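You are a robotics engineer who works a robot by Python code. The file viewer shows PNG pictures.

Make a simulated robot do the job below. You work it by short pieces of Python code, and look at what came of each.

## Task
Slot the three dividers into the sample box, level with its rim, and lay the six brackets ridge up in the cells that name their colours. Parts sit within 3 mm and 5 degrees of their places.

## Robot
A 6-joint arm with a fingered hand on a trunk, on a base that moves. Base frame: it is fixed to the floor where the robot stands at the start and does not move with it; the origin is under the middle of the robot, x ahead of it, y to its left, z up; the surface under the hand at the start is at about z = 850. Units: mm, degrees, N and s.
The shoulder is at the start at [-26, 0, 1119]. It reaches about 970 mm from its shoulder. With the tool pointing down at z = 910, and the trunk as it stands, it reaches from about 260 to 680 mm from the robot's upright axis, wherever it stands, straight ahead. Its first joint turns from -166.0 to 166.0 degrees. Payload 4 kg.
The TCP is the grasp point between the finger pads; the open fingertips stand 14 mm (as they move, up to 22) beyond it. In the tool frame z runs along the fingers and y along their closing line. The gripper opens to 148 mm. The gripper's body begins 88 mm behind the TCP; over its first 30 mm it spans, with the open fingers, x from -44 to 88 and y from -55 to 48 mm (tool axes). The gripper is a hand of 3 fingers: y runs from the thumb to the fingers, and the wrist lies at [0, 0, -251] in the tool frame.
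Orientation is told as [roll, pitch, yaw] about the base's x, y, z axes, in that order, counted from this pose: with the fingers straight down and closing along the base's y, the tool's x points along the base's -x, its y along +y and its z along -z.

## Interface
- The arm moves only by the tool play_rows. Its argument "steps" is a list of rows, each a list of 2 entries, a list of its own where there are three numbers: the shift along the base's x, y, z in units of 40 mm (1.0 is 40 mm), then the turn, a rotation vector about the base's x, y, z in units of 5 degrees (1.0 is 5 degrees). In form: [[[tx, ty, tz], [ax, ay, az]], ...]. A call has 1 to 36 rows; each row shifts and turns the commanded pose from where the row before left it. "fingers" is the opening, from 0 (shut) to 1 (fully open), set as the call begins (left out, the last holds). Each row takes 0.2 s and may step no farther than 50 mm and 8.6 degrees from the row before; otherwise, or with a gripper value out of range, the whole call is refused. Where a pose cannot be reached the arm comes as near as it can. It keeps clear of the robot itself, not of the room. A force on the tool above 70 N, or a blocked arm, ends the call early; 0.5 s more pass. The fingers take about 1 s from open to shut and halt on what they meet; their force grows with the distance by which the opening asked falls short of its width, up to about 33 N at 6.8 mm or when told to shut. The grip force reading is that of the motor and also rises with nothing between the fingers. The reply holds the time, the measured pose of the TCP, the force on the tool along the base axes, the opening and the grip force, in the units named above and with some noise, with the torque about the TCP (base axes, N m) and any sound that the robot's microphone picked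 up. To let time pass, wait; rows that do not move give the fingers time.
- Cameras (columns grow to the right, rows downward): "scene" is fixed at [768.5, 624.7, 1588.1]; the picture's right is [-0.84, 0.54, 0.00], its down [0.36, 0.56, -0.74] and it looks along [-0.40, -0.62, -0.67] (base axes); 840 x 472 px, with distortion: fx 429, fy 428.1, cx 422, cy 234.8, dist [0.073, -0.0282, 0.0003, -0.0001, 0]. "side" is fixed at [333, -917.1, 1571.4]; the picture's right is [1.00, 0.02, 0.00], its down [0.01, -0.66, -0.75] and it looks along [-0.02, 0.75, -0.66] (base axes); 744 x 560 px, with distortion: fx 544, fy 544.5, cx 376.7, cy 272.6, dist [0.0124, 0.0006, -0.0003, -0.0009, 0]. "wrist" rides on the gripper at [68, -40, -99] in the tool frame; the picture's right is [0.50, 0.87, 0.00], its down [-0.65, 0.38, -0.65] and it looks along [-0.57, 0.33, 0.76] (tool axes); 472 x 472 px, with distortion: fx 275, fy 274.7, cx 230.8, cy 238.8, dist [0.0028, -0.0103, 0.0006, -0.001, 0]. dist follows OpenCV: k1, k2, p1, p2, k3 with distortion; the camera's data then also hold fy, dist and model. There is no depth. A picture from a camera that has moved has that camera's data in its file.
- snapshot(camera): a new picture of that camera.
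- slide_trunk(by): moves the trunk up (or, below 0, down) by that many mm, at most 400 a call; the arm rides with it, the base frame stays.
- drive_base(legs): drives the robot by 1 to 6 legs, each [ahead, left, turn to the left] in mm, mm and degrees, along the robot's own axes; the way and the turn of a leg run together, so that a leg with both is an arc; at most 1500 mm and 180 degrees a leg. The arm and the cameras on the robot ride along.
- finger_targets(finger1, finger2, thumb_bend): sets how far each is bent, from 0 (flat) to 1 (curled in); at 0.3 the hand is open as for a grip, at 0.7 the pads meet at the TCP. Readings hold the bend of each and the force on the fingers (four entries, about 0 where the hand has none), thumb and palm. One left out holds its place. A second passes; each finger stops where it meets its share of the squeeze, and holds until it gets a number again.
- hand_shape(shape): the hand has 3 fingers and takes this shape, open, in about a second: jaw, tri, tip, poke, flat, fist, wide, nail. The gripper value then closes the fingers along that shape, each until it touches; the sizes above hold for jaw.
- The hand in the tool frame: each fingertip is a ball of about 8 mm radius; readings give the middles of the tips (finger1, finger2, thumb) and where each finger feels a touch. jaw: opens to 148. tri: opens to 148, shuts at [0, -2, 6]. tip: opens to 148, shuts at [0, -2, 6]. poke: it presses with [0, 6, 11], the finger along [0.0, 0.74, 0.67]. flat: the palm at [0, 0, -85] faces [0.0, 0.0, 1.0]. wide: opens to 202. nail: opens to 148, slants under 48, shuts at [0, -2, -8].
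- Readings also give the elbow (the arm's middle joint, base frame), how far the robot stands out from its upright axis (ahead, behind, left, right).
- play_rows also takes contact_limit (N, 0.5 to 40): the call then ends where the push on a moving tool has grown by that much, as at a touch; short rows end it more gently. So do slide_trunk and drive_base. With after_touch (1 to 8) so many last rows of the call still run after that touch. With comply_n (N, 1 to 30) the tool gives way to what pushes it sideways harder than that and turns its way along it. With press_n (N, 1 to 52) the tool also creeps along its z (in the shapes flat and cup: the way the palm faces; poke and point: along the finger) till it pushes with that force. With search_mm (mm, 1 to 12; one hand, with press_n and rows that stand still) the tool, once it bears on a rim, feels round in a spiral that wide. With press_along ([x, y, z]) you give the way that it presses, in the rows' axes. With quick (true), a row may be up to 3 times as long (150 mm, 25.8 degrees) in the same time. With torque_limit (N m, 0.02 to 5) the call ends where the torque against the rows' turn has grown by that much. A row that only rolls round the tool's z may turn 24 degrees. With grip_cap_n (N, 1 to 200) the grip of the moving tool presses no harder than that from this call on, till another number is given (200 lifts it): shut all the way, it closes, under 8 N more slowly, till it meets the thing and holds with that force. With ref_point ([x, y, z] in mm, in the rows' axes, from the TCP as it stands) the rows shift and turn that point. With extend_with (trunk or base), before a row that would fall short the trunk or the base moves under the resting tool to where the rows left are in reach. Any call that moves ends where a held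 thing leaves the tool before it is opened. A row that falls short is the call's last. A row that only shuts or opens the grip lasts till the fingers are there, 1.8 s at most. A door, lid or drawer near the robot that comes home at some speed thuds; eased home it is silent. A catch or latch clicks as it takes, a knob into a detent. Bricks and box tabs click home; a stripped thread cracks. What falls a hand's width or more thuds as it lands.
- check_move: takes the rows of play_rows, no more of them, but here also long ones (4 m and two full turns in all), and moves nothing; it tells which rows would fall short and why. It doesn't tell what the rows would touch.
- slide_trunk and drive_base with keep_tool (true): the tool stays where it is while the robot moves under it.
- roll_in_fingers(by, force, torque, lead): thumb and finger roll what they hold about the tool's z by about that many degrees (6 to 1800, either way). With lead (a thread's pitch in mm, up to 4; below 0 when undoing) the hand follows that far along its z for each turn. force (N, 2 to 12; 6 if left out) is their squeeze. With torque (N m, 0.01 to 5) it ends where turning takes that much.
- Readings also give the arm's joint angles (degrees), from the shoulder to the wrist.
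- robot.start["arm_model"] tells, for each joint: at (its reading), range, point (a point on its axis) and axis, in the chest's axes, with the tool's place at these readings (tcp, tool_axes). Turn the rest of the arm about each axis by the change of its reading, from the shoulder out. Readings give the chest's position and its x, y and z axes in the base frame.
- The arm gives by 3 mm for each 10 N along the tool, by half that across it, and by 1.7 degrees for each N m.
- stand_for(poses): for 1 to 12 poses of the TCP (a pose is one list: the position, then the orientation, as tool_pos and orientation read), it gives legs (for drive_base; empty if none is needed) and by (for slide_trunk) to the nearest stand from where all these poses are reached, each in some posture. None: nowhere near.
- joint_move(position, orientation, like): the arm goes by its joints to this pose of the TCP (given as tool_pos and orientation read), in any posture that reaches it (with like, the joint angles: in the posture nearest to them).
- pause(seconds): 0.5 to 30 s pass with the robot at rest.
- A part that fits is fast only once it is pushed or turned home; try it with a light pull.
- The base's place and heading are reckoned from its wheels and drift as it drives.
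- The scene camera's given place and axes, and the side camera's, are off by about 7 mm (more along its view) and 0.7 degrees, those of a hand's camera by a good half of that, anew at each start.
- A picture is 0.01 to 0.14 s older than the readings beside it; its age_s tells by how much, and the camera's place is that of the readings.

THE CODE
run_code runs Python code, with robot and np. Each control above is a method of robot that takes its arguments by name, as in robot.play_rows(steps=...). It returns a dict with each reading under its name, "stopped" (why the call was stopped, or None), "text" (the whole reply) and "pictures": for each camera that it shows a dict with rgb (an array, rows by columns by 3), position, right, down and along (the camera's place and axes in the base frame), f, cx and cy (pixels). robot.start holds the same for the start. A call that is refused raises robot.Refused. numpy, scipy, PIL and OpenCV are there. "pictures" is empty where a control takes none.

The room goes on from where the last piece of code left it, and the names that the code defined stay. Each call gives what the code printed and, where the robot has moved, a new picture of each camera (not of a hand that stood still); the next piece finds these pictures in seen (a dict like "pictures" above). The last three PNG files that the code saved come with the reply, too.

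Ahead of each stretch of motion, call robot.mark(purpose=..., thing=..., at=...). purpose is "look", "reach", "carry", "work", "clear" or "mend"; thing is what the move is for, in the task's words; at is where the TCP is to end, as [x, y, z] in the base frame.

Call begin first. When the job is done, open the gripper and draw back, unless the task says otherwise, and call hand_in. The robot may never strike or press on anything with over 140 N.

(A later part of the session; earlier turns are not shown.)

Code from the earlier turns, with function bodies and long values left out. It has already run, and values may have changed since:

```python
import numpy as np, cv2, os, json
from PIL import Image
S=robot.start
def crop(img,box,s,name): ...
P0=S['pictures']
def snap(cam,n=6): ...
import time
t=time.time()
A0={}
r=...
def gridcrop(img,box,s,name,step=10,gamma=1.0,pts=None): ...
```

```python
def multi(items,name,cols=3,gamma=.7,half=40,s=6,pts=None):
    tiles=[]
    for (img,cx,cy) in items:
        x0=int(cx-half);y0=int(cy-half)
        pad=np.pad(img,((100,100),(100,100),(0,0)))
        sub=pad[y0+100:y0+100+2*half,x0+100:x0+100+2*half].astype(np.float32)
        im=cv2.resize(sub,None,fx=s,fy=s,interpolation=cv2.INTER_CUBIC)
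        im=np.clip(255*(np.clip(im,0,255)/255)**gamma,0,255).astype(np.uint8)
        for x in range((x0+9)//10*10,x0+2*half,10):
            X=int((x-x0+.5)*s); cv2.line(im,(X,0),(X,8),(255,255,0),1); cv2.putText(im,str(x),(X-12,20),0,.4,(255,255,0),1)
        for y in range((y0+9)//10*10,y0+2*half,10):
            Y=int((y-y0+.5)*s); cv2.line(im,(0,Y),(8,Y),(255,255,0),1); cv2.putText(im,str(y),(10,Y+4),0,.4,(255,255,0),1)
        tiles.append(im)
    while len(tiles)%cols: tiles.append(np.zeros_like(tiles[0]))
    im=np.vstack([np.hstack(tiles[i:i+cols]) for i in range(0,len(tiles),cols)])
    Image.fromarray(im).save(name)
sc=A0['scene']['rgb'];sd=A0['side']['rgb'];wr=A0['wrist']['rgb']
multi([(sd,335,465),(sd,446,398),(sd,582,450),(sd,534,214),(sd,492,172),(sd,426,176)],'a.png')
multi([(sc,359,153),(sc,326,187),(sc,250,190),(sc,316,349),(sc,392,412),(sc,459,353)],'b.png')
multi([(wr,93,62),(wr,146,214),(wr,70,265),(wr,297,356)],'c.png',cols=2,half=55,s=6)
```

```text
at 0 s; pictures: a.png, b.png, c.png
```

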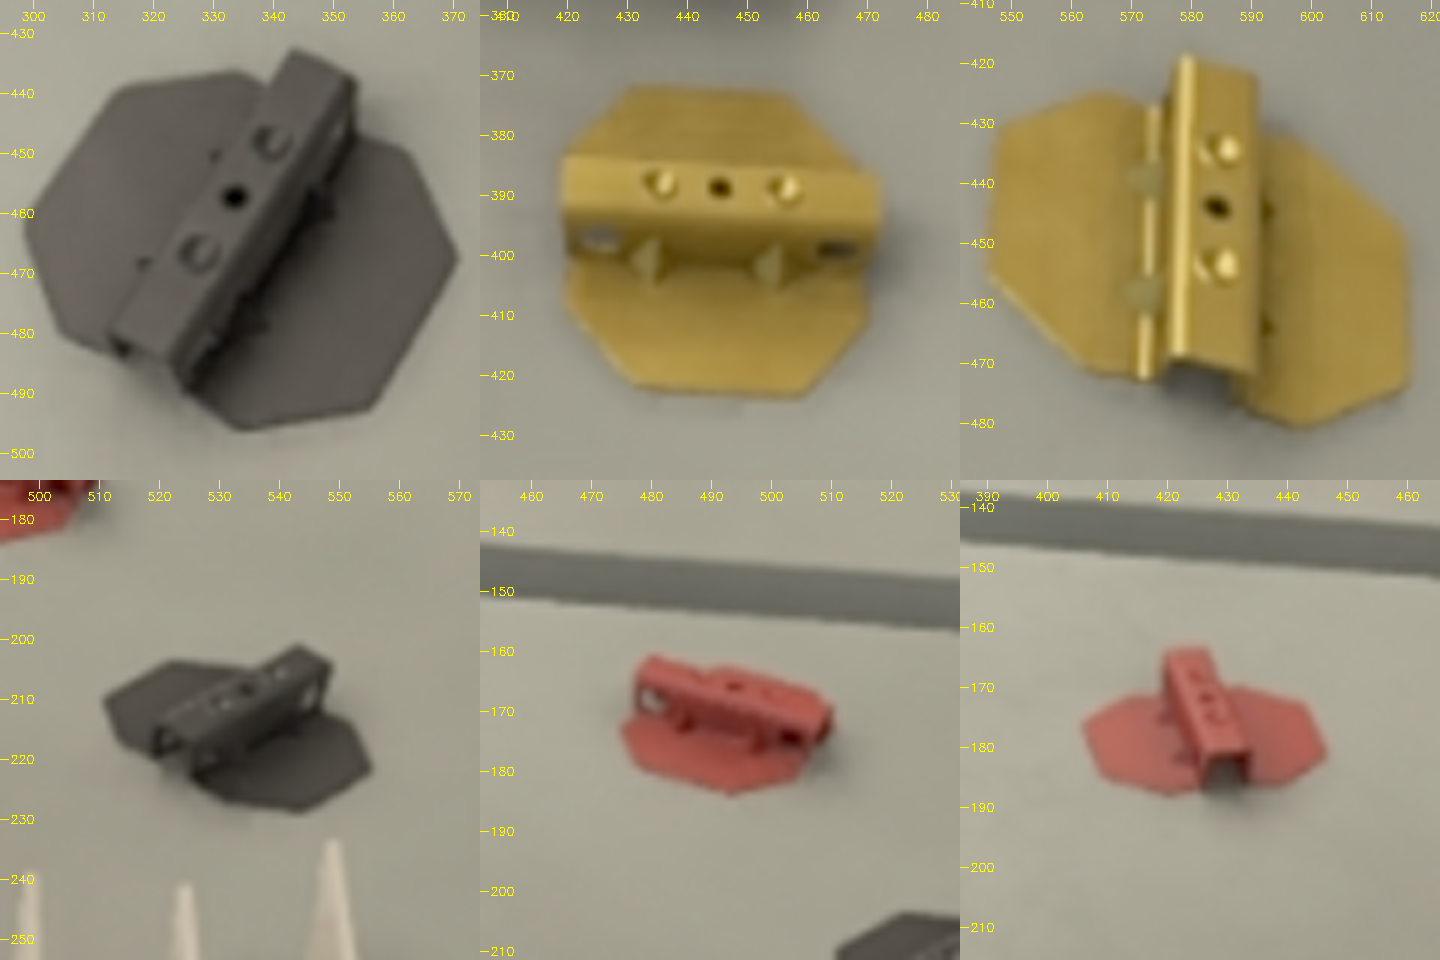

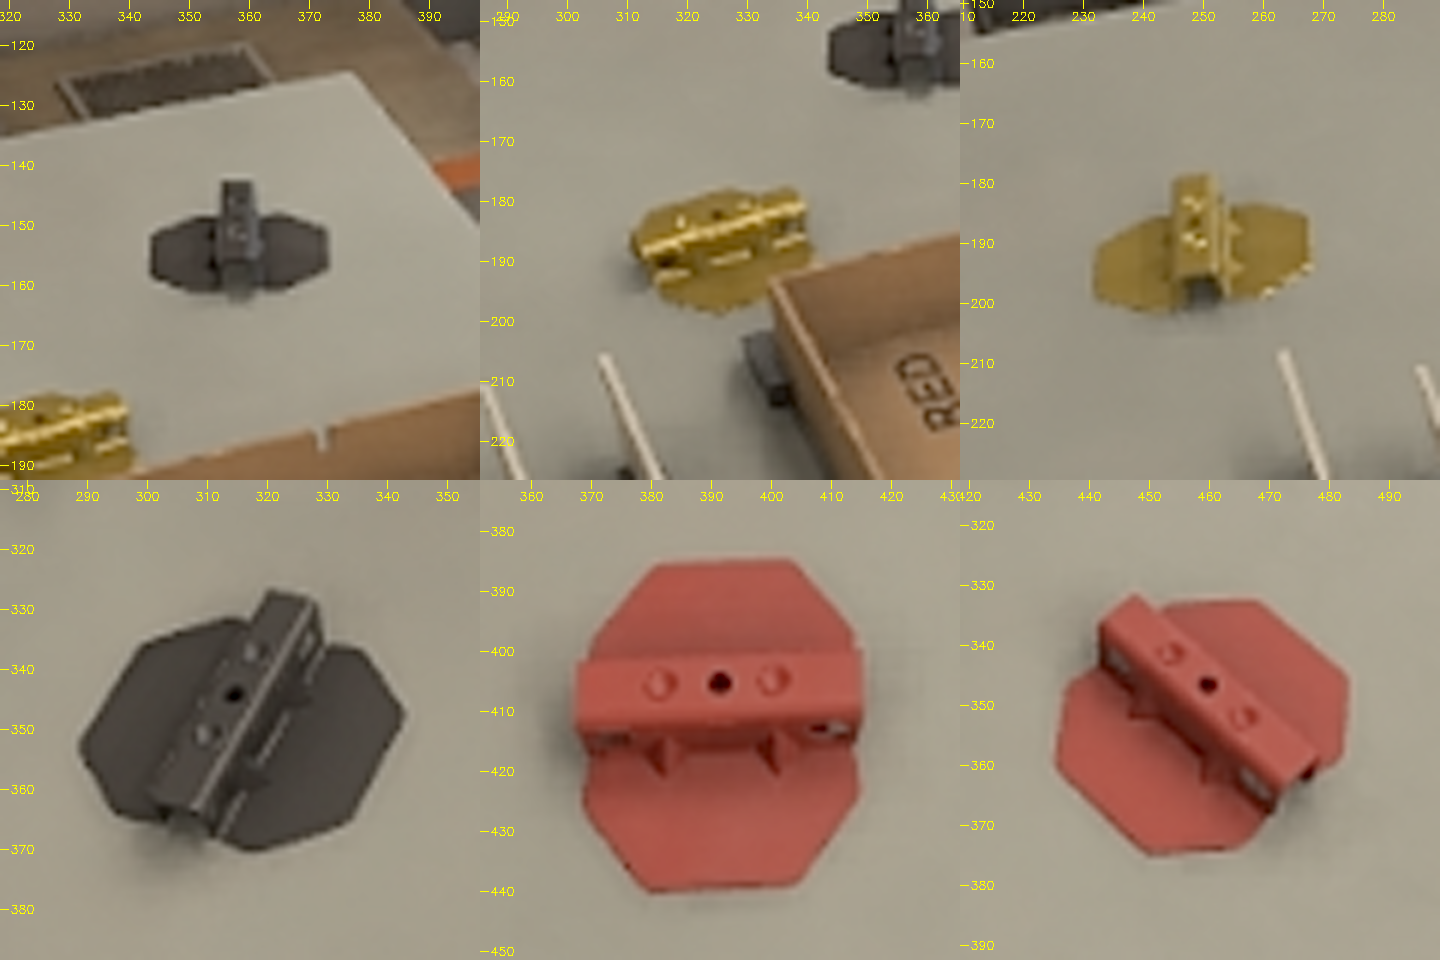

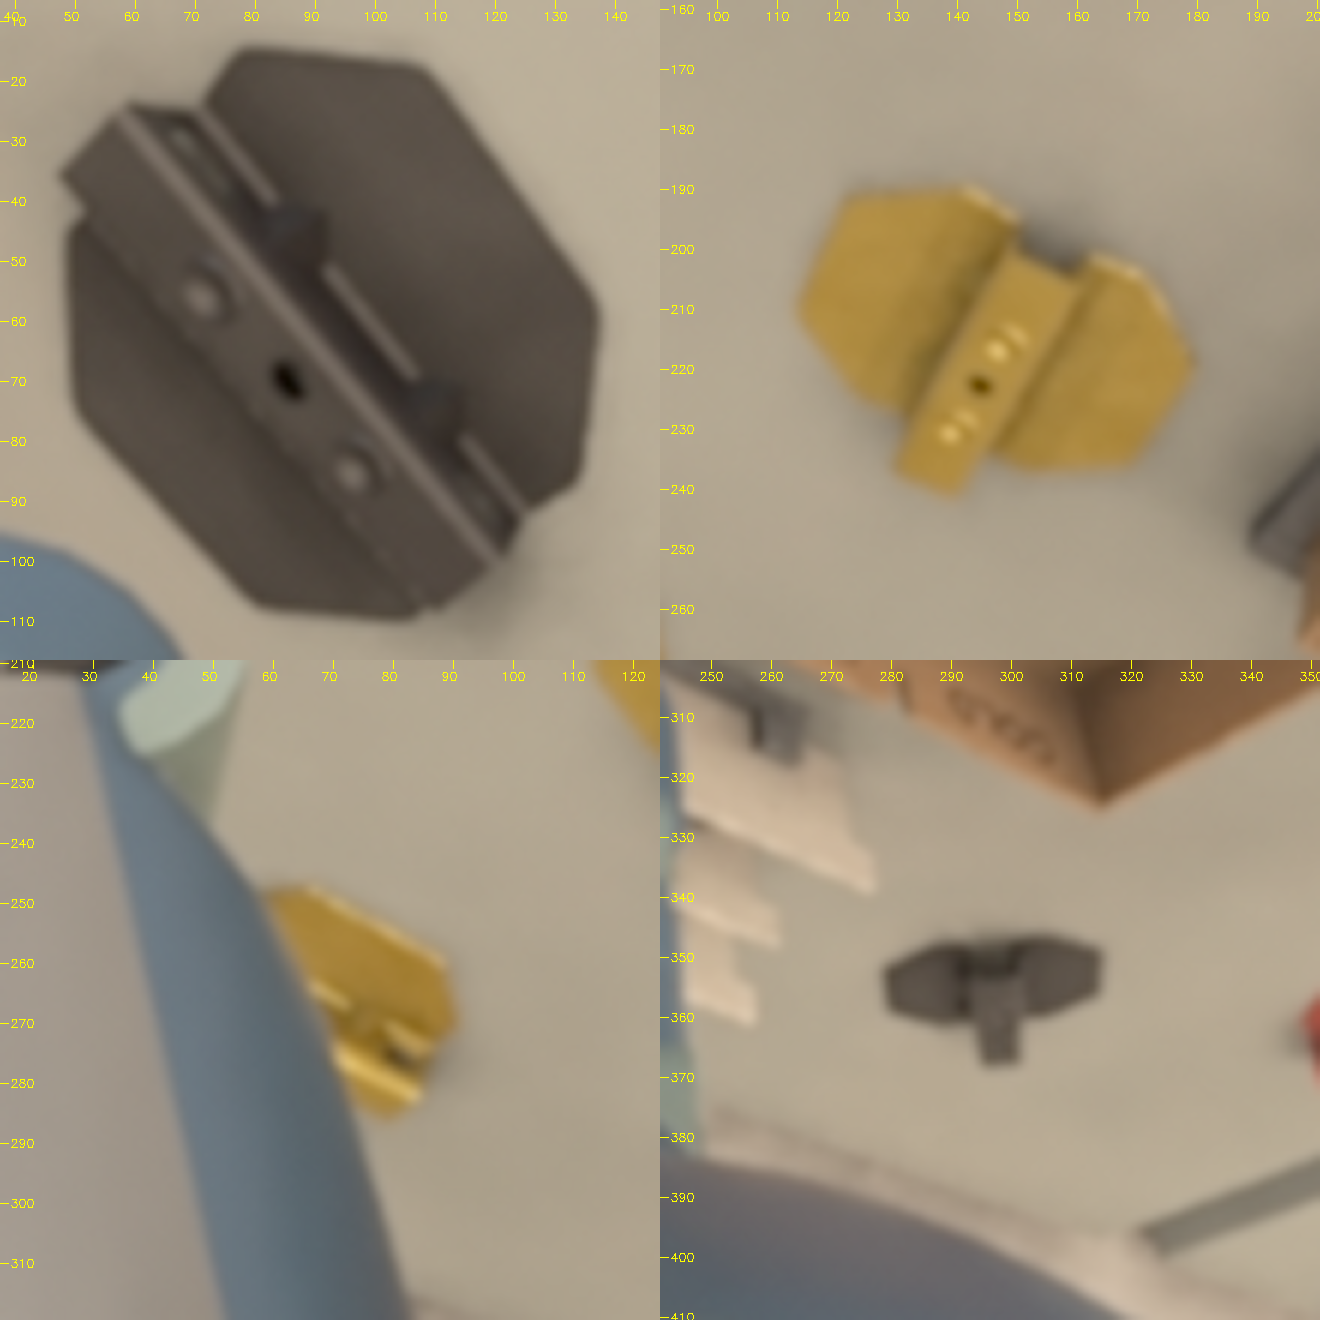

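```python
from scipy.spatial.transform import Rotation as Rot
from scipy.optimize import least_squares
def camR(p):
    R=np.array([p['right'],p['down'],p['along']],float)
    u,s,vt=np.linalg.svd(R); return u@vt   # rows: world->cam
def mk(p,d=None):
    R=camR(p); C=np.array(p['position'],float)
    if d is not None:
        C=C+R.T@d[:3]; R=Rot.from_rotvec(np.radians(d[3:6])).as_matrix()@R
    return dict(R=R,C=C,f=p['f'],fy=p['fy'],cx=p['cx'],cy=p['cy'],dist=np.array(p['dist'],float))
def proj(c,X):
    X=np.asarray(X,float); q=(X-c['C'])@c['R'].T
    x=q[...,0]/q[...,2]; y=q[...,1]/q[...,2]; k1,k2,p1,p2,k3=c['dist']; r2=x*x+y*y
    g=1+k1*r2+k2*r2**2+k3*r2**3
    xd=x*g+2*p1*x*y+p2*(r2+2*x*x); yd=y*g+p1*(r2+2*y*y)+2*p2*x*y
    return np.stack([c['f']*xd+c['cx'],c['fy']*yd+c['cy']],-1)
def ray(c,uv):
    K=np.array([[c['f'],0,c['cx']],[0,c['fy'],c['cy']],[0,0,1]])
    n=cv2.undistortPoints(np.array(uv,float).reshape(-1,1,2),K,c['dist']).reshape(2)
    d=c['R'].T@np.array([n[0],n[1],1]); return d/np.linalg.norm(d)
def onz(c,uv,z):
    d=ray(c,uv); return c['C']+d*(z-c['C'][2])/d[2]
def tri(obs):
    A=np.zeros((3,3));b=np.zeros(3)
    for c,uv in obs:
        d=ray(c,uv); M=np.eye(3)-np.outer(d,d); A+=M; b+=M@c['C']
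    X=np.linalg.solve(A,b)
    return X,[np.round(proj(c,X)-uv,1).tolist() for c,uv in obs]
OB={
'c--':dict(side=(322.9,313.6),scene=(408.2,174.9),wrist=(298.5,166.5)),
'c+-':dict(side=(451.8,328.3),scene=(333.6,193.5),wrist=(196.5,265.3)),
'c++':dict(side=(459.0,227.4),scene=(370.7,261),wrist=(315.3,326.2)),
'c-+':dict(side=(354.1,218.3),scene=(455.6,234.8)),
'n-y':dict(side=(386.6,320.7),scene=(372.1,183.9),wrist=(240.8,223.7)),
'n+y':dict(side=(405.75,223),scene=(415.1,247),wrist=(360.3,299.5)),
'n+x-':dict(side=(453.5,289.5),wrist=(242.8,288.7)),
'n+x+':dict(side=(456.1,256.7),scene=(357.0,235.2),wrist=(281.5,308.7)),
'n-x-':dict(side=(335.9,277.0),wrist=(346.2,207.5)),
'L-':dict(side=(564.2,343.5),scene=(263.2,208),wrist=(142.3,317.5)),
'L+':dict(side=(549,233.5),scene=(289.3,289.5),wrist=(257.3,361.3)),
'M-':dict(side=(531,324.7),scene=(286.2,210.4),wrist=(170,311.7)),
'M+':dict(side=(524.4,241),scene=(308.9,270.5),wrist=(261.5,348.5)),
'N-':dict(side=(500.6,321.8),scene=(306.1,205.6),wrist=(184.3,298.3)),
'N+':dict(side=(498.7,238.8),scene=(331.7,263.5),wrist=(277.3,339.5)),
'K1':dict(side=(333.6,457.3),wrist=(85.4,70),scene=(358.5,148.5)),
'G1':dict(side=(445.4,388.8),wrist=(143.8,222.5),scene=(325,182.3)),
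'G2':dict(side=(584.3,444.1),scene=(248.6,186.3)),
'K2':dict(side=(534.5,208.5),scene=(314.5,344.2)),
'R1':dict(side=(494,166),scene=(391.4,405.2)),
'R2':dict(side=(426.5,171.8),scene=(459.7,346.5)),
}
C0={c:mk(A0[c]) for c in A0}
for k,o in OB.items():
    X,e=tri([(C0[c],np.array(uv)) for c,uv in o.items()]); print(k,X.round(1),e)
names=list(OB)
def res(v):
    cs={c:mk(A0[c],v[6*i:6*i+6]) for i,c in enumerate(['scene','side','wrist'])}
    Xs=v[18:].reshape(-1,3); r=[]
    for k,X in zip(names,Xs):
        for c,uv in OB[k].items(): r+=list((proj(cs[c],X)-uv)/0.5)
    sig=np.array([4,4,7,.4,.4,.4]*2+[2.3,2.3,3,.25,.25,.25])
    r+=list(v[:18]/sig)
    zs=Xs[:9,2]; r+=list((zs-zs.mean())/.3)
    zs=Xs[9:15,2]; r+=list((zs-zs.mean())/.3)
    zs=Xs[15:,2]; r+=list((zs-zs.mean())/.3)
    return np.array(r)
v0=np.r_[np.zeros(18),np.concatenate([tri([(C0[c],np.array(uv)) for c,uv in OB[k].items()])[0] for k in names])]
s=least_squares(res,v0,loss='soft_l1'); print(s.x[:18].reshape(3,6).round(2), np.sqrt(np.mean(s.fun**2)))
PT=dict(zip(names,s.x[18:].reshape(-1,3)))
D0={c:s.x[6*i:6*i+6] for i,c in enumerate(['scene','side','wrist'])}
C1={c:mk(A0[c],D0[c]) for c in A0}
for k in names: print(k,PT[k].round(1),[(proj(C1[c],PT[k])-uv).round(1).tolist() for c,uv in OB[k].items()])
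```

```text
c-- [ 233.  -258.6  893.6] [[3.9, 1.7], [3.5, -1.2], [-2.9, 1.0]]
c+- [ 452.7 -288.6  893.3] [[3.4, 1.8], [3.1, -0.3], [-0.8, 1.5]]
c++ [489.9  -5.2 896.5] [[2.4, 0.8], [3.5, -0.5], [-1.2, 0.7]]
c-+ [273.2  21.5 894.5] [[3.5, 1.9], [3.0, -1.7]]
n-y [ 343.  -272.7  893.6] [[3.6, 1.4], [3.4, -0.6], [-2.0, 1.1]]
n+y [380.4   7.5 895.6] [[2.6, 1.3], [3.1, -1.1], [-0.8, 0.5]]
n+x- [ 456.9 -195.7  899.1] [[-0.1, 0.5], [0.2, 0.5]]
n+x+ [ 476.3 -100.4  896. ] [[2.9, 1.0], [3.5, -0.4], [-1.2, 0.8]]
n-x- [ 242.2 -168.7  902.1] [[-0.1, 0.1], [0.1, 0.2]]
L- [ 632.7 -319.4  897.8] [[3.5, 0.4], [2.9, 0.4], [-0.8, 0.7]]
L+ [672.8 -22.4 897.6] [[3.1, 0.4], [3.3, -0.3], [-0.1, 0.3]]
M- [ 586.8 -279.6  898. ] [[3.6, 0.8], [3.0, 0.0], [-0.5, 0.7]]
M+ [617.5 -49.7 898.4] [[3.0, 0.5], [3.8, -0.1], [-0.8, 0.7]]
N- [ 536.7 -272.8  896.9] [[3.5, 0.7], [3.0, -0.0], [-0.8, 0.7]]
N+ [567.2 -43.3 898.4] [[3.0, 0.5], [3.6, -0.3], [-0.9, 0.4]]
K1 [ 269.  -511.6  862.1] [[3.8, 2.0], [-2.2, 2.0], [2.7, -0.4]]
G1 [ 437.1 -390.5  863.1] [[3.9, 1.8], [-1.4, 1.7], [3.2, -0.0]]
G2 [ 630.1 -483.4  866.5] [[4.4, 0.5], [2.3, 0.0]]
K2 [675.9 109.8 868.3] [[3.2, 0.3], [3.7, -0.8]]
R1 [611.  296.  867.1] [[2.8, 0.6], [4.0, -1.4]]
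R2 [439.9 264.8 865.3] [[2.9, 1.2], [3.7, -1.7]]
[[ 1.02  0.12 -2.19 -0.21 -0.62  0.39]
 [-1.26  1.76  4.53  0.03 -0.17 -0.11]
 [-0.55  0.65 -0.33 -0.26 -0.08  0.01]] 0.45567480890701123
c-- [ 228.8 -257.7  894.7] [[0.4, -0.1], [0.4, -0.3], [-0.0, -0.2]]
c+- [ 447.2 -289.2  894.6] [[-0.1, 0.3], [0.1, -0.5], [0.1, 0.8]]
c++ [485.9  -5.2 894.8] [[-0.5, 0.1], [-0.1, 0.5], [-0.2, -0.0]]
c-+ [268.4  23.8 894.7] [[0.1, -0.1], [0.0, -0.2]]
n-y [ 338.1 -272.6  894.7] [[0.1, -0.2], [0.3, -0.2], [-0.1, 0.0]]
n+y [376.8   7.7 894.7] [[-0.1, 0.2], [-0.7, 0.1], [0.4, 0.0]]
n+x- [ 458.6 -194.3  894.7] [[-0.0, 0.4], [0.2, 0.2]]
n+x+ [ 471.9 -100.7  894.8] [[-0.1, 0.2], [0.1, 0.3], [-0.1, -0.0]]
n-x- [ 243.4 -163.7  894.7] [[-0.1, 0.2], [0.1, 0.1]]
L- [ 626.9 -320.1  896.7] [[-0.0, -0.4], [-0.1, 0.2], [-0.3, -0.4]]
L+ [667.7 -24.1 896.6] [[0.1, -0.3], [-0.2, -0.8], [0.3, 0.0]]
M- [ 581.3 -280.2  896.8] [[0.2, 0.1], [-0.0, 0.1], [0.2, -0.5]]
M+ [612.8 -50.8 896.7] [[0.1, -0.0], [0.3, 0.1], [-0.2, 0.1]]
N- [ 531.2 -273.5  896.7] [[0.1, -0.2], [-0.1, -0.1], [-0.1, -0.2]]
N+ [562.6 -44.1 896.7] [[0.1, -0.2], [0.1, 0.1], [-0.1, -0.3]]
K1 [ 264.3 -510.1  864.1] [[-0.1, -0.1], [-0.0, 0.0], [-0.2, 0.0]]
G1 [ 431.2 -390.1  864.1] [[-0.1, 0.2], [-0.1, 0.4], [0.4, -0.0]]
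G2 [ 623.4 -483.2  864.2] [[-0.1, 0.1], [-0.2, 0.3]]
K2 [671.3 109.6 864.2] [[0.1, 0.3], [0.1, 0.1]]
R1 [607.  297.2 864.1] [[0.0, -0.1], [-0.0, -0.0]]
R2 [435.6 266.9 864.1] [[0.0, -0.2], [-0.0, -0.1]]
at 0 s; pictures: none, as the robot has not moved
```

```python
def onplane(c,uv,p0,n):
    d=ray(c,uv); return c['C']+d*((p0-c['C'])@n)/(d@n)
def divcoords(k,cam,uvs,off=-2):
    a,b=PT[k+'-'],PT[k+'+']; u=(b-a);u[2]=0;u/=np.linalg.norm(u); n=np.array([u[1],-u[0],0]); m=(a+b)/2
    print(k,'mid',m.round(1),'len',np.linalg.norm(b-a).round(1),'yaw',np.degrees(np.arctan2(-u[0],u[1])).round(2))
    for uv in uvs:
        X=onplane(C1[cam],uv,m+n*off,n); print('  ',uv,round((X-m)@u,1),round(X[2],1))
divcoords('L','wrist',[(143.8,310.2),(149,311.7),(152.3,297.2),(186.5,333.5),(188.3,323),(257,355),(254,353.5)])
divcoords('N','wrist',[(185.3,291),(190.3,292.5),(192.7,279),(276.5,333),(273,330),(270.5,317.5)])
divcoords('M','wrist',[(171.6,304.2),(176.5,305.6),(178.8,292.3)])
divcoords('L','side',[(556.2,357.5),(560.5,345),(561.5,349),(557.2,300),(554.3,308.5),(552.3,265.8),(550,274)])
divcoords('M','side',[(524.6,339),(524,288.5),(522.3,296)])
for a,b in [('c--','c+-'),('c+-','c++'),('c++','c-+'),('c-+','c--'),('n-y','n+y'),('n+x-','n+x+'),('n+x-','n-x-')]:
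    d=PT[b]-PT[a]; print(a,b,np.linalg.norm(d).round(1),np.degrees(np.arctan2(d[1],d[0])).round(2))
# bracket K1 outline
for z in (843,845,847):
    pts=[onz(C1['wrist'],uv,z) for uv in [(78,14),(108,17.3),(137.7,58),(134.3,86.5),(106,110),(80.5,108),(50,74.5),(48.3,45.5)]]
    print(z,np.mean(pts,0).round(1))
    pts2=[onz(C1['side'],uv,z) for uv in [(298.3,462.5),(305.2,480),(334.5,496.5),(356.5,493),(371,467.5),(362.5,449.3),(334.5,436),(314,439)]]
    print(z,np.mean(pts2,0).round(1))
print((np.array(pts)-PT['K1']).round(1))
print((np.array(pts2)-PT['K1']).round(1))
print([ (onz(C1['side'],uv,864.1)-PT['K1']).round(1) for uv in [(343.3,432.4),(354,438),(323.5,486),(312.7,479.5)]])
gridcrop(A0['side']['rgb'],(180,100,380,330),6,'a.png',gamma=.8)
gridcrop(A0['scene']['rgb'],(350,0,450,120),10,'b.png',gamma=.8)
print([onz(C1['side'],uv,843).round(0) for uv in [(366,145),(207,560),(595,161),(722,560)]])
for pose in [[647,-172,885,0,0,82],[647,-172,885,0,0,-98],[623,-483,860,0,0,82],[671,110,860,0,0,40],[607,297,860,0,0,0]]:
    try: print(pose,robot.stand_for(poses=[pose])['text'])
    except Exception as e: print(e)
```

```text
L mid [ 647.3 -172.1  896.7] len 298.8 yaw -7.84
   (143.8, 310.2) -150.4 882.4
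   (149, 311.7) -139.4 881.2
   (152.3, 297.2) -140.5 846.2
   (186.5, 333.5) -49.7 896.6
   (188.3, 323) -48.8 871.5
   (257, 355) 147.0 882.6
   (254, 353.5) 137.5 881.8
N mid [ 546.9 -158.8  896.7] len 231.6 yaw -7.8
   (185.3, 291) -116.9 882.5
   (190.3, 292.5) -106.3 880.9
   (192.7, 279) -105.2 847.4
   (276.5, 333) 114.1 883.7
   (273, 330) 104.3 880.2
   (270.5, 317.5) 101.4 850.2
M mid [ 597.1 -165.5  896.8] len 231.5 yaw -7.82
   (171.6, 304.2) -116.6 882.3
   (176.5, 305.6) -106.0 880.9
   (178.8, 292.3) -106.2 848.5
L mid [ 647.3 -172.1  896.7] len 298.8 yaw -7.84
   (556.2, 357.5) -140.9 850.3
   (560.5, 345) -141.4 882.8
   (561.5, 349) -152.3 885.3
   (557.2, 300) -48.7 897.4
   (554.3, 308.5) -46.9 874.4
   (552.3, 265.8) 47.1 895.7
   (550, 274) 47.0 875.0
M mid [ 597.1 -165.5  896.8] len 231.5 yaw -7.82
   (524.6, 339) -105.4 849.4
   (524, 288.5) 1.2 872.2
   (522.3, 296) -0.0 854.0
c-- c+- 220.6 -8.21
c+- c++ 286.7 82.25
c++ c-+ 219.4 172.4
c-+ c-- 284.4 -98.01
n-y n+y 283.0 82.13
n+x- n+x+ 94.5 81.94
n+x- n-x- 217.3 171.91
843 [ 264.2 -510.   843. ]
843 [ 264.6 -509.7  843. ]
845 [ 263.5 -509.4  845. ]
845 [ 264.8 -510.9  845. ]
847 [ 262.8 -508.8  847. ]
847 [ 265. -512.  847.]
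[[-41.  -22.4 -17.1]
 [-53.2   4.6 -17.1]
 [-34.   41.8 -17.1]
 [ -4.8  47.1 -17.1]
 [ 37.5  25.2 -17.1]
 [ 50.6  -2.2 -17.1]
 [ 30.6 -39.3 -17.1]
 [  2.2 -44.7 -17.1]]
[[-51.5   0.8 -17.1]
 [-38.5 -25.4 -17.1]
 [  4.2 -48.5 -17.1]
 [ 34.  -43.  -17.1]
 [ 52.9  -5.2 -17.1]
 [ 39.8  23.1 -17.1]
 [ -2.8  44.4 -17.1]
 [-32.9  38.9 -17.1]]
[array([11.3, 39.9, -0. ]), array([27.4, 30.9, -0. ]), array([-10.2, -42.6,  -0. ]), array([-25.8, -33.6,  -0. ])]
[array([280., 440., 843.]), array([ 115., -641.,  843.]), array([884., 363., 843.]), array([ 761., -629.,  843.])]
[647, -172, 885, 0, 0, 82] legs: [[150.0, 0.0, 0.0]]
by: -100.0
[647, -172, 885, 0, 0, -98] legs: [[150.0, 0.0, 0.0]]
by: -100.0
[623, -483, 860, 0, 0, 82] legs: [[225.0, -150.0, 0.0]]
by: -200.0
[671, 110, 860, 0, 0, 40] legs: [[150.0, 0.0, 0.0]]
by: -100.0
[607, 297, 860, 0, 0, 0] legs: [[75.0, 150.0, 0.0]]
by: 0.0
at 0 s; pictures: scene, wrist, side, a.png, b.png
```

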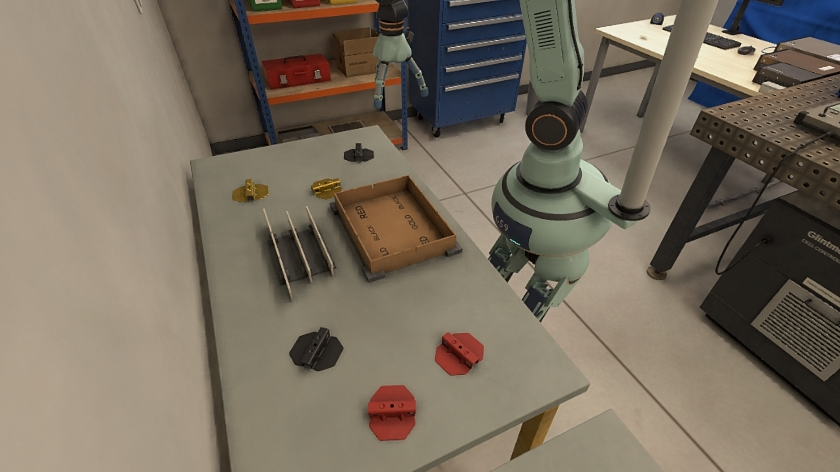

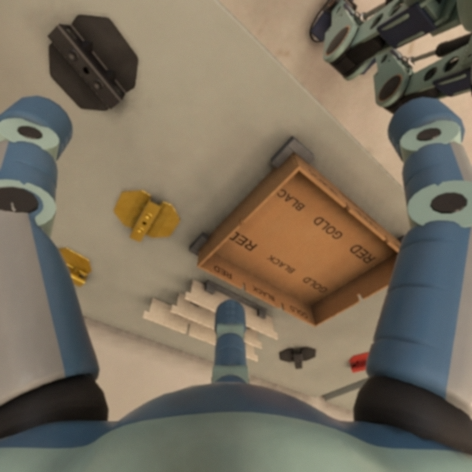

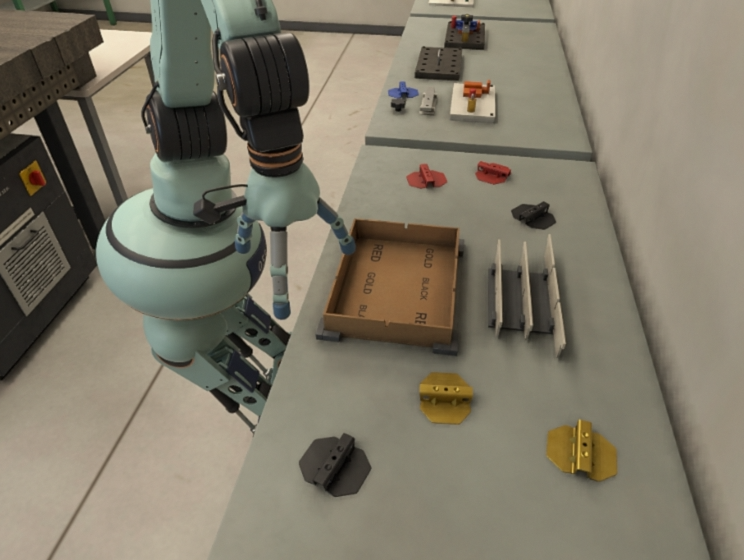

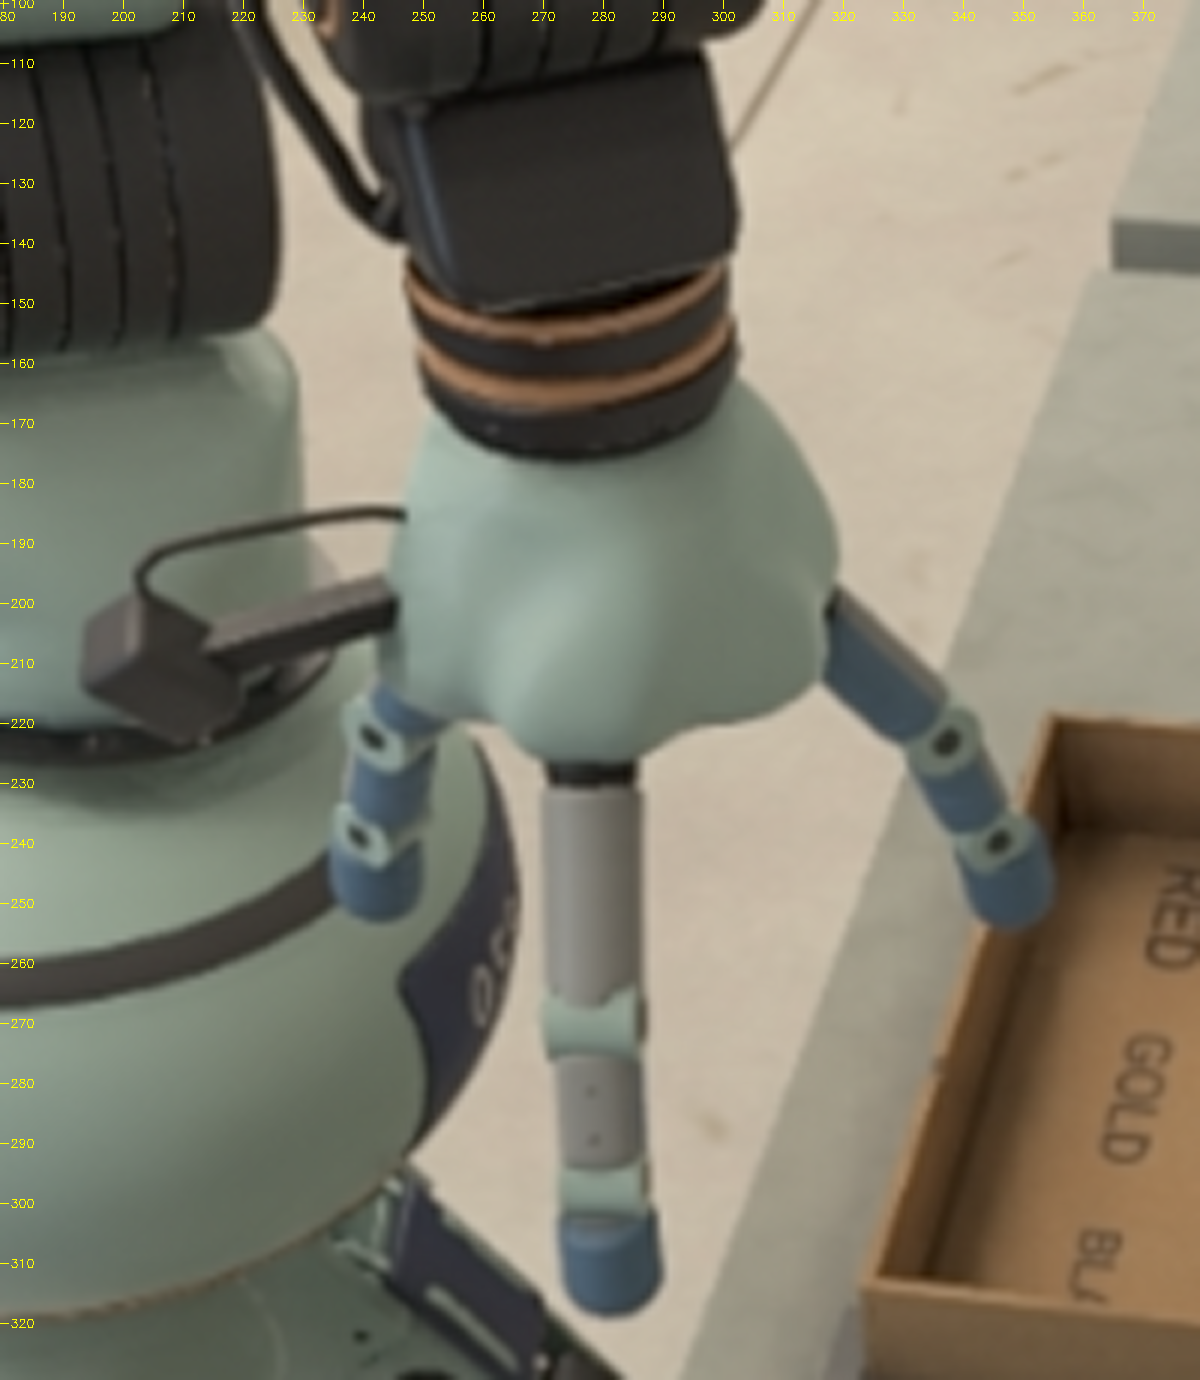

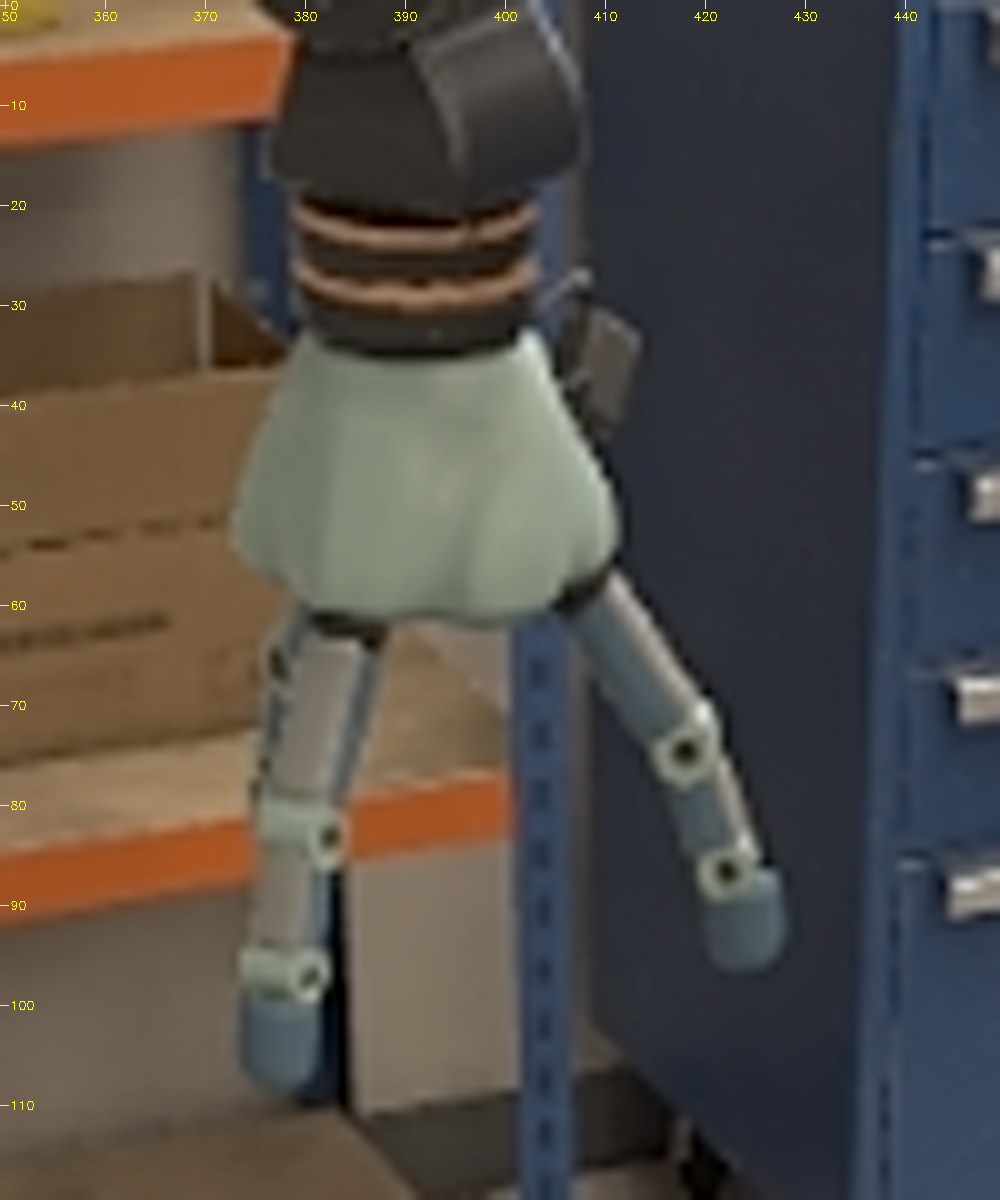

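```python
R00=np.diag([-1.,1,-1])
def Rtool(o): return Rot.from_euler('xyz',o,degrees=True).as_matrix()@R00
def Rz(a): return Rot.from_euler('z',a,degrees=True).as_matrix()
def rows_lin(p0,o0,p1,o1,n=None,dyaw=None):
    d=np.array(p1,float)-p0
    rv=Rot.from_matrix(Rtool(o1)@Rtool(o0).T).as_rotvec(degrees=True) if dyaw is None else np.array([0,0,dyaw])
    if n is None: n=int(max(1,np.ceil(max(np.linalg.norm(d)/45,np.linalg.norm(rv)/8))))
    return [[(d/n/40).tolist(),(rv/n/5).tolist()]]*n
p0=np.array(S['tool_pos']);o0=S['orientation']
for nm,p,y in [('L',[647,-172,888],-97.8),('Lup',[647,-172,970],-97.8),('K2',[671,110,865],-135),('K2up',[671,110,960],-135),('R1',[607,297,865],-30),('R1up',[607,297,960],-30),('G2',[623,-483,865],-100),('cell',[293,-218,865],-97.8),('cell',[305,-125,865],-97.8),('cell',[318,-31,865],-97.8)]:
    r=robot.check_move(steps=rows_lin(p0,o0,p,[0,0,y],dyaw=y))
    print(nm,{k:v for k,v in r.items() if k not in('pictures','text')} ,r['text'][:400])
```

```text
L {'stopped': None, 'every row is in reach': '', 'fingertips at the last pose, as now bent (base frame)': [[696.0, -107.0, 882.0], [677.0, -248.0, 882.0], [565.0, -161.0, 882.0]]} every row is in reach
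fingertips at the last pose, as now bent (base frame): [[696.0, -107.0, 882.0], [677.0, -248.0, 882.0], [565.0, -161.0, 882.0]]
Lup {'stopped': None, 'every row is in reach': '', 'fingertips at the last pose, as now bent (base frame)': [[696.0, -107.0, 964.0], [677.0, -248.0, 964.0], [565.0, -161.0, 964.0]]} every row is in reach
fingertips at the last pose, as now bent (base frame): [[696.0, -107.0, 964.0], [677.0, -248.0, 964.0], [565.0, -161.0, 964.0]]
K2 {'stopped': None, 'every row is in reach': '', 'fingertips at the last pose, as now bent (base frame)': [[749.0, 132.0, 858.0], [649.0, 32.0, 858.0], [612.0, 169.0, 858.0]]} every row is in reach
fingertips at the last pose, as now bent (base frame): [[749.0, 132.0, 858.0], [649.0, 32.0, 858.0], [612.0, 169.0, 858.0]]
K2up {'stopped': None, 'every row is in reach': '', 'fingertips at the last pose, as now bent (base frame)': [[749.0, 132.0, 953.0], [649.0, 32.0, 953.0], [612.0, 169.0, 953.0]]} every row is in reach
fingertips at the last pose, as now bent (base frame): [[749.0, 132.0, 953.0], [649.0, 32.0, 953.0], [612.0, 169.0, 953.0]]
R1 {'stopped': None, 'every row is in reach': '', 'fingertips at the last pose, as now bent (base frame)': [[566.0, 368.0, 859.0], [689.0, 297.0, 859.0], [566.0, 226.0, 859.0]]} every row is in reach
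fingertips at the last pose, as now bent (base frame): [[566.0, 368.0, 859.0], [689.0, 297.0, 859.0], [566.0, 226.0, 859.0]]
R1up {'stopped': None, 'every row is in reach': '', 'fingertips at the last pose, as now bent (base frame)': [[566.0, 368.0, 954.0], [689.0, 297.0, 954.0], [566.0, 226.0, 954.0]]} every row is in reach
fingertips at the last pose, as now bent (base frame): [[566.0, 368.0, 954.0], [689.0, 297.0, 954.0], [566.0, 226.0, 954.0]]
G2 {'stopped': None, 'would fall short': 'row 11, 12, 13 (row 11: the arm is stretched; short by 31.0 mm and 6.0 degrees; no clear posture reaches the last pose from here; it does with the base 200.0 mm ahead and 0.0 to the left; with extend_with the robot looks for a place from which the rows are in reach)', 'fingertips at the last pose, as now bent (base frame)': [[675.0, -420.0, 858.0], [651.0, -560.0, 858.0], [542.0, -469.0, 858.0]]} would fall short: row 11, 12, 13 (row 11: the arm is stretched; short by 31.0 mm and 6.0 degrees; no clear posture reaches the last pose from here; it does with the base 200.0 mm ahead and 0.0 to the left; with extend_with the robot looks for a place from which the rows are in reach)
fingertips at the last pose, as now bent (base frame): [[675.0, -420.0, 858.0], [651.0, -560.0, 858.0], [542.0, -46
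cell {'stopped': None, 'every row is in reach': '', 'fingertips at the last pose, as now bent (base frame)': [[343.0, -153.0, 858.0], [324.0, -294.0, 858.0], [211.0, -207.0, 858.0]]} every row is in reach
fingertips at the last pose, as now bent (base frame): [[343.0, -153.0, 858.0], [324.0, -294.0, 858.0], [211.0, -207.0, 858.0]]
cell {'stopped': None, 'every row is in reach': '', 'fingertips at the last pose, as now bent (base frame)': [[354.0, -61.0, 858.0], [335.0, -201.0, 858.0], [223.0, -114.0, 858.0]]} every row is in reach
fingertips at the last pose, as now bent (base frame): [[354.0, -61.0, 858.0], [335.0, -201.0, 858.0], [223.0, -114.0, 858.0]]
cell {'stopped': None, 'every row is in reach': '', 'fingertips at the last pose, as now bent (base frame)': [[367.0, 34.0, 858.0], [348.0, -106.0, 858.0], [236.0, -19.0, 858.0]]} every row is in reach
fingertips at the last pose, as now bent (base frame): [[367.0, 34.0, 858.0], [348.0, -106.0, 858.0], [236.0, -19.0, 858.0]]
at 0 s; pictures: scene, wrist, side
```

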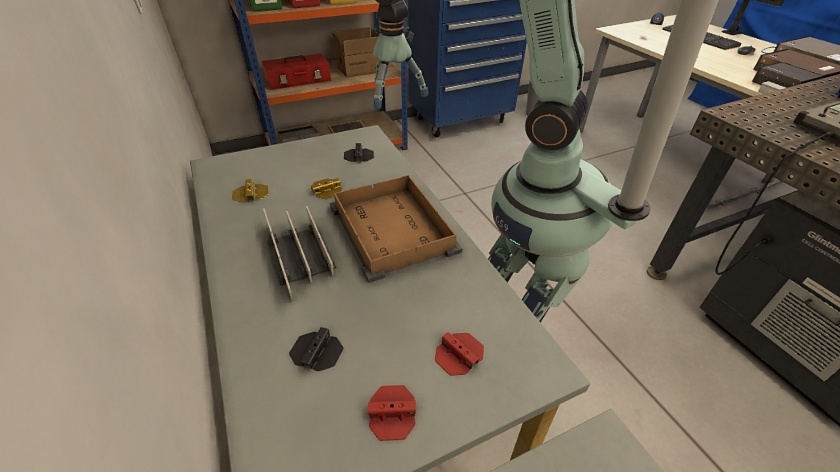

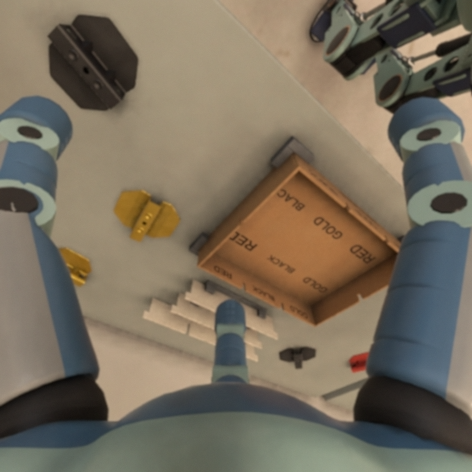

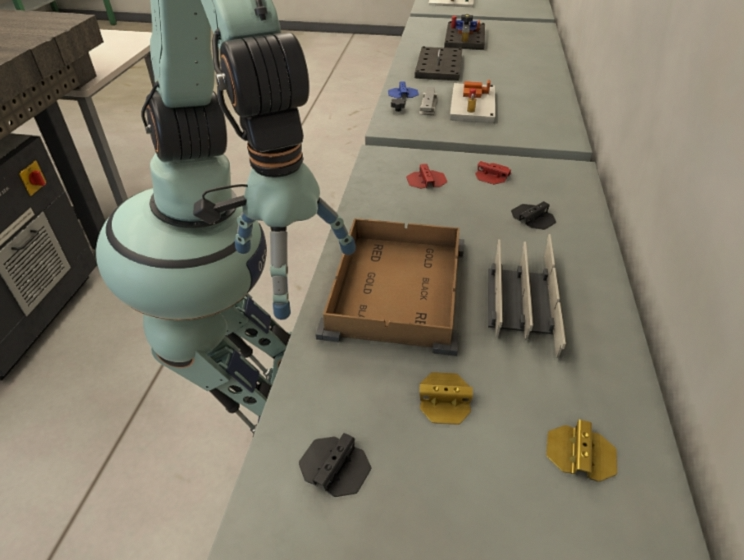

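```python
last=S; LOG=[]
def show(r):
    print({k:r[k] for k in r if k in('stopped','time_s','tool_pos','orientation','contact_force','ft_torque','grip_width','finger_force','bend','finger forces','fingertips','joint angles','chest position','robot x, y, heading') or k not in S and k not in('text','pictures')})
def do(fn,**kw):
    global last
    r=fn(**kw); last=r; LOG.append({k:v for k,v in r.items() if k!='pictures'}); show(r); return r
def path_rows(wps,o1=None,dyaw=None,vmax=42,wmax=7.8,p0=None,o0=None,turn=(0,1),ease=True,rnd=25,nmin=1):
    p0=np.array(last['tool_pos'] if p0 is None else p0,float); o0=last['orientation'] if o0 is None else o0
    P=[p0]+[np.array(w,float) for w in wps]
    # round corners
    Q=[P[0]]
    for i in range(1,len(P)-1):
        a,b,c=P[i-1],P[i],P[i+1]; la=np.linalg.norm(b-a); lc=np.linalg.norm(c-b); ra=min(rnd,la*.5); rc=min(rnd,lc*.5)
        s_=b+(a-b)/la*ra; e_=b+(c-b)/lc*rc
        for t in np.linspace(0,1,12): Q.append((1-t)**2*s_+2*t*(1-t)*b+t*t*e_)
    Q.append(P[-1]); Q=np.array(Q); L=np.r_[0,np.cumsum(np.linalg.norm(np.diff(Q,axis=0),axis=1))]
    Ra=Rtool(o0); Rb=Ra if o1 is None else Rtool(o1)
    if dyaw is None: dyaw=0 if o1 is None else (o1[2]-o0[2]+180)%360-180
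    rest=Rot.from_matrix(Rb@(Rz(dyaw)@Ra).T).as_rotvec()
    for n in range(nmin,37):
        if ease and n>3:
            w=np.minimum(1,np.minimum(np.arange(n)+1,n-np.arange(n))/3.)
        else: w=np.ones(n)
        u=np.r_[0,np.cumsum(w)]/w.sum()
        pts=np.array([np.interp(u*L[-1],L,Q[:,k]) for k in range(3)]).T
        ut=np.clip((u-turn[0])/(turn[1]-turn[0]),0,1)
        Rs=[Rot.from_rotvec(rest*t).as_matrix()@Rz(dyaw*t)@Ra for t in ut]
        dp=np.diff(pts,axis=0); dr=np.array([Rot.from_matrix(Rs[i+1]@Rs[i].T).as_rotvec(degrees=True) for i in range(n)])
        if np.linalg.norm(dp,axis=1).max()<=vmax and np.linalg.norm(dr,axis=1).max()<=wmax: break
    else: raise Exception('too long')
    return [[(a/40).tolist(),(b/5).tolist()] for a,b in zip(dp,dr)]
ZERO=[[0,0,0],[0,0,0]]
VIEWS=[dict(name='start',st=S,pics=A0)]
def look(name,cams=('scene','side','wrist'),n=4):
    v=dict(name=name,st=last,pics={c:snap(c,n)[0] for c in cams}); VIEWS.append(v); return v
psi=-97.85
Lm=(PT['L-']+PT['L+'])/2
tgt=Lm+Rtool([0,0,psi])@np.array([0,3.3,0]); tgt[2]=945
robot.mark(purpose='reach',thing='long divider',at=[float(tgt[0]),float(tgt[1]),890.])
rows=path_rows([tgt+[0,0,45],tgt],[0,0,psi],turn=(0,.9),rnd=60)
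print(len(rows),robot.check_move(steps=rows)['text'][:60])
r=do(robot.play_rows,steps=rows,fingers=0.2)
v=look('preL')
gridcrop(v['pics']['wrist']['rgb'],(0,0,472,472),3,'a.png',step=20)
gridcrop(v['pics']['side']['rgb'],(470,130,670,370),6,'b.png')
gridcrop(v['pics']['scene']['rgb'],(190,110,350,310),7,'c.png')
```

```text
16 every row is in reach
fingertips at the last pose, as now be
{'stopped': None, 'time_s': 3.7, 'tool_pos': [648.1, -172.8, 943.4], 'orientation': [-0.2, -0.3, -97.8], 'contact_force': [0.4, 0.4, 0.4], 'ft_torque': [-0.04, -0.02, -0.03], 'grip_width': 29.6, 'finger_force': 0.0, 'bend': [0.62, 0.62, 0.62], 'finger forces': [0.0, 0.0, 0.0, 0.0, 0.0, 0.0], 'fingertips': [[18.6, 11.2, 6.4], [-19.7, 10.7, 6.0], [-0.1, -21.8, 6.5]], 'joint angles': [14.7, 56.3, 0.0, 41.3, 1.8, 74.7, -7.2], "joints allow a turn about the tool's z of": [180.0, -160.0], 'robot x, y, heading': [-0.8, -1.6, -0.1], 'chest position': [-56.2, 1.0, 1124.3]}
at 4 s; pictures: scene, wrist, side, a.png, b.png, c.png
```

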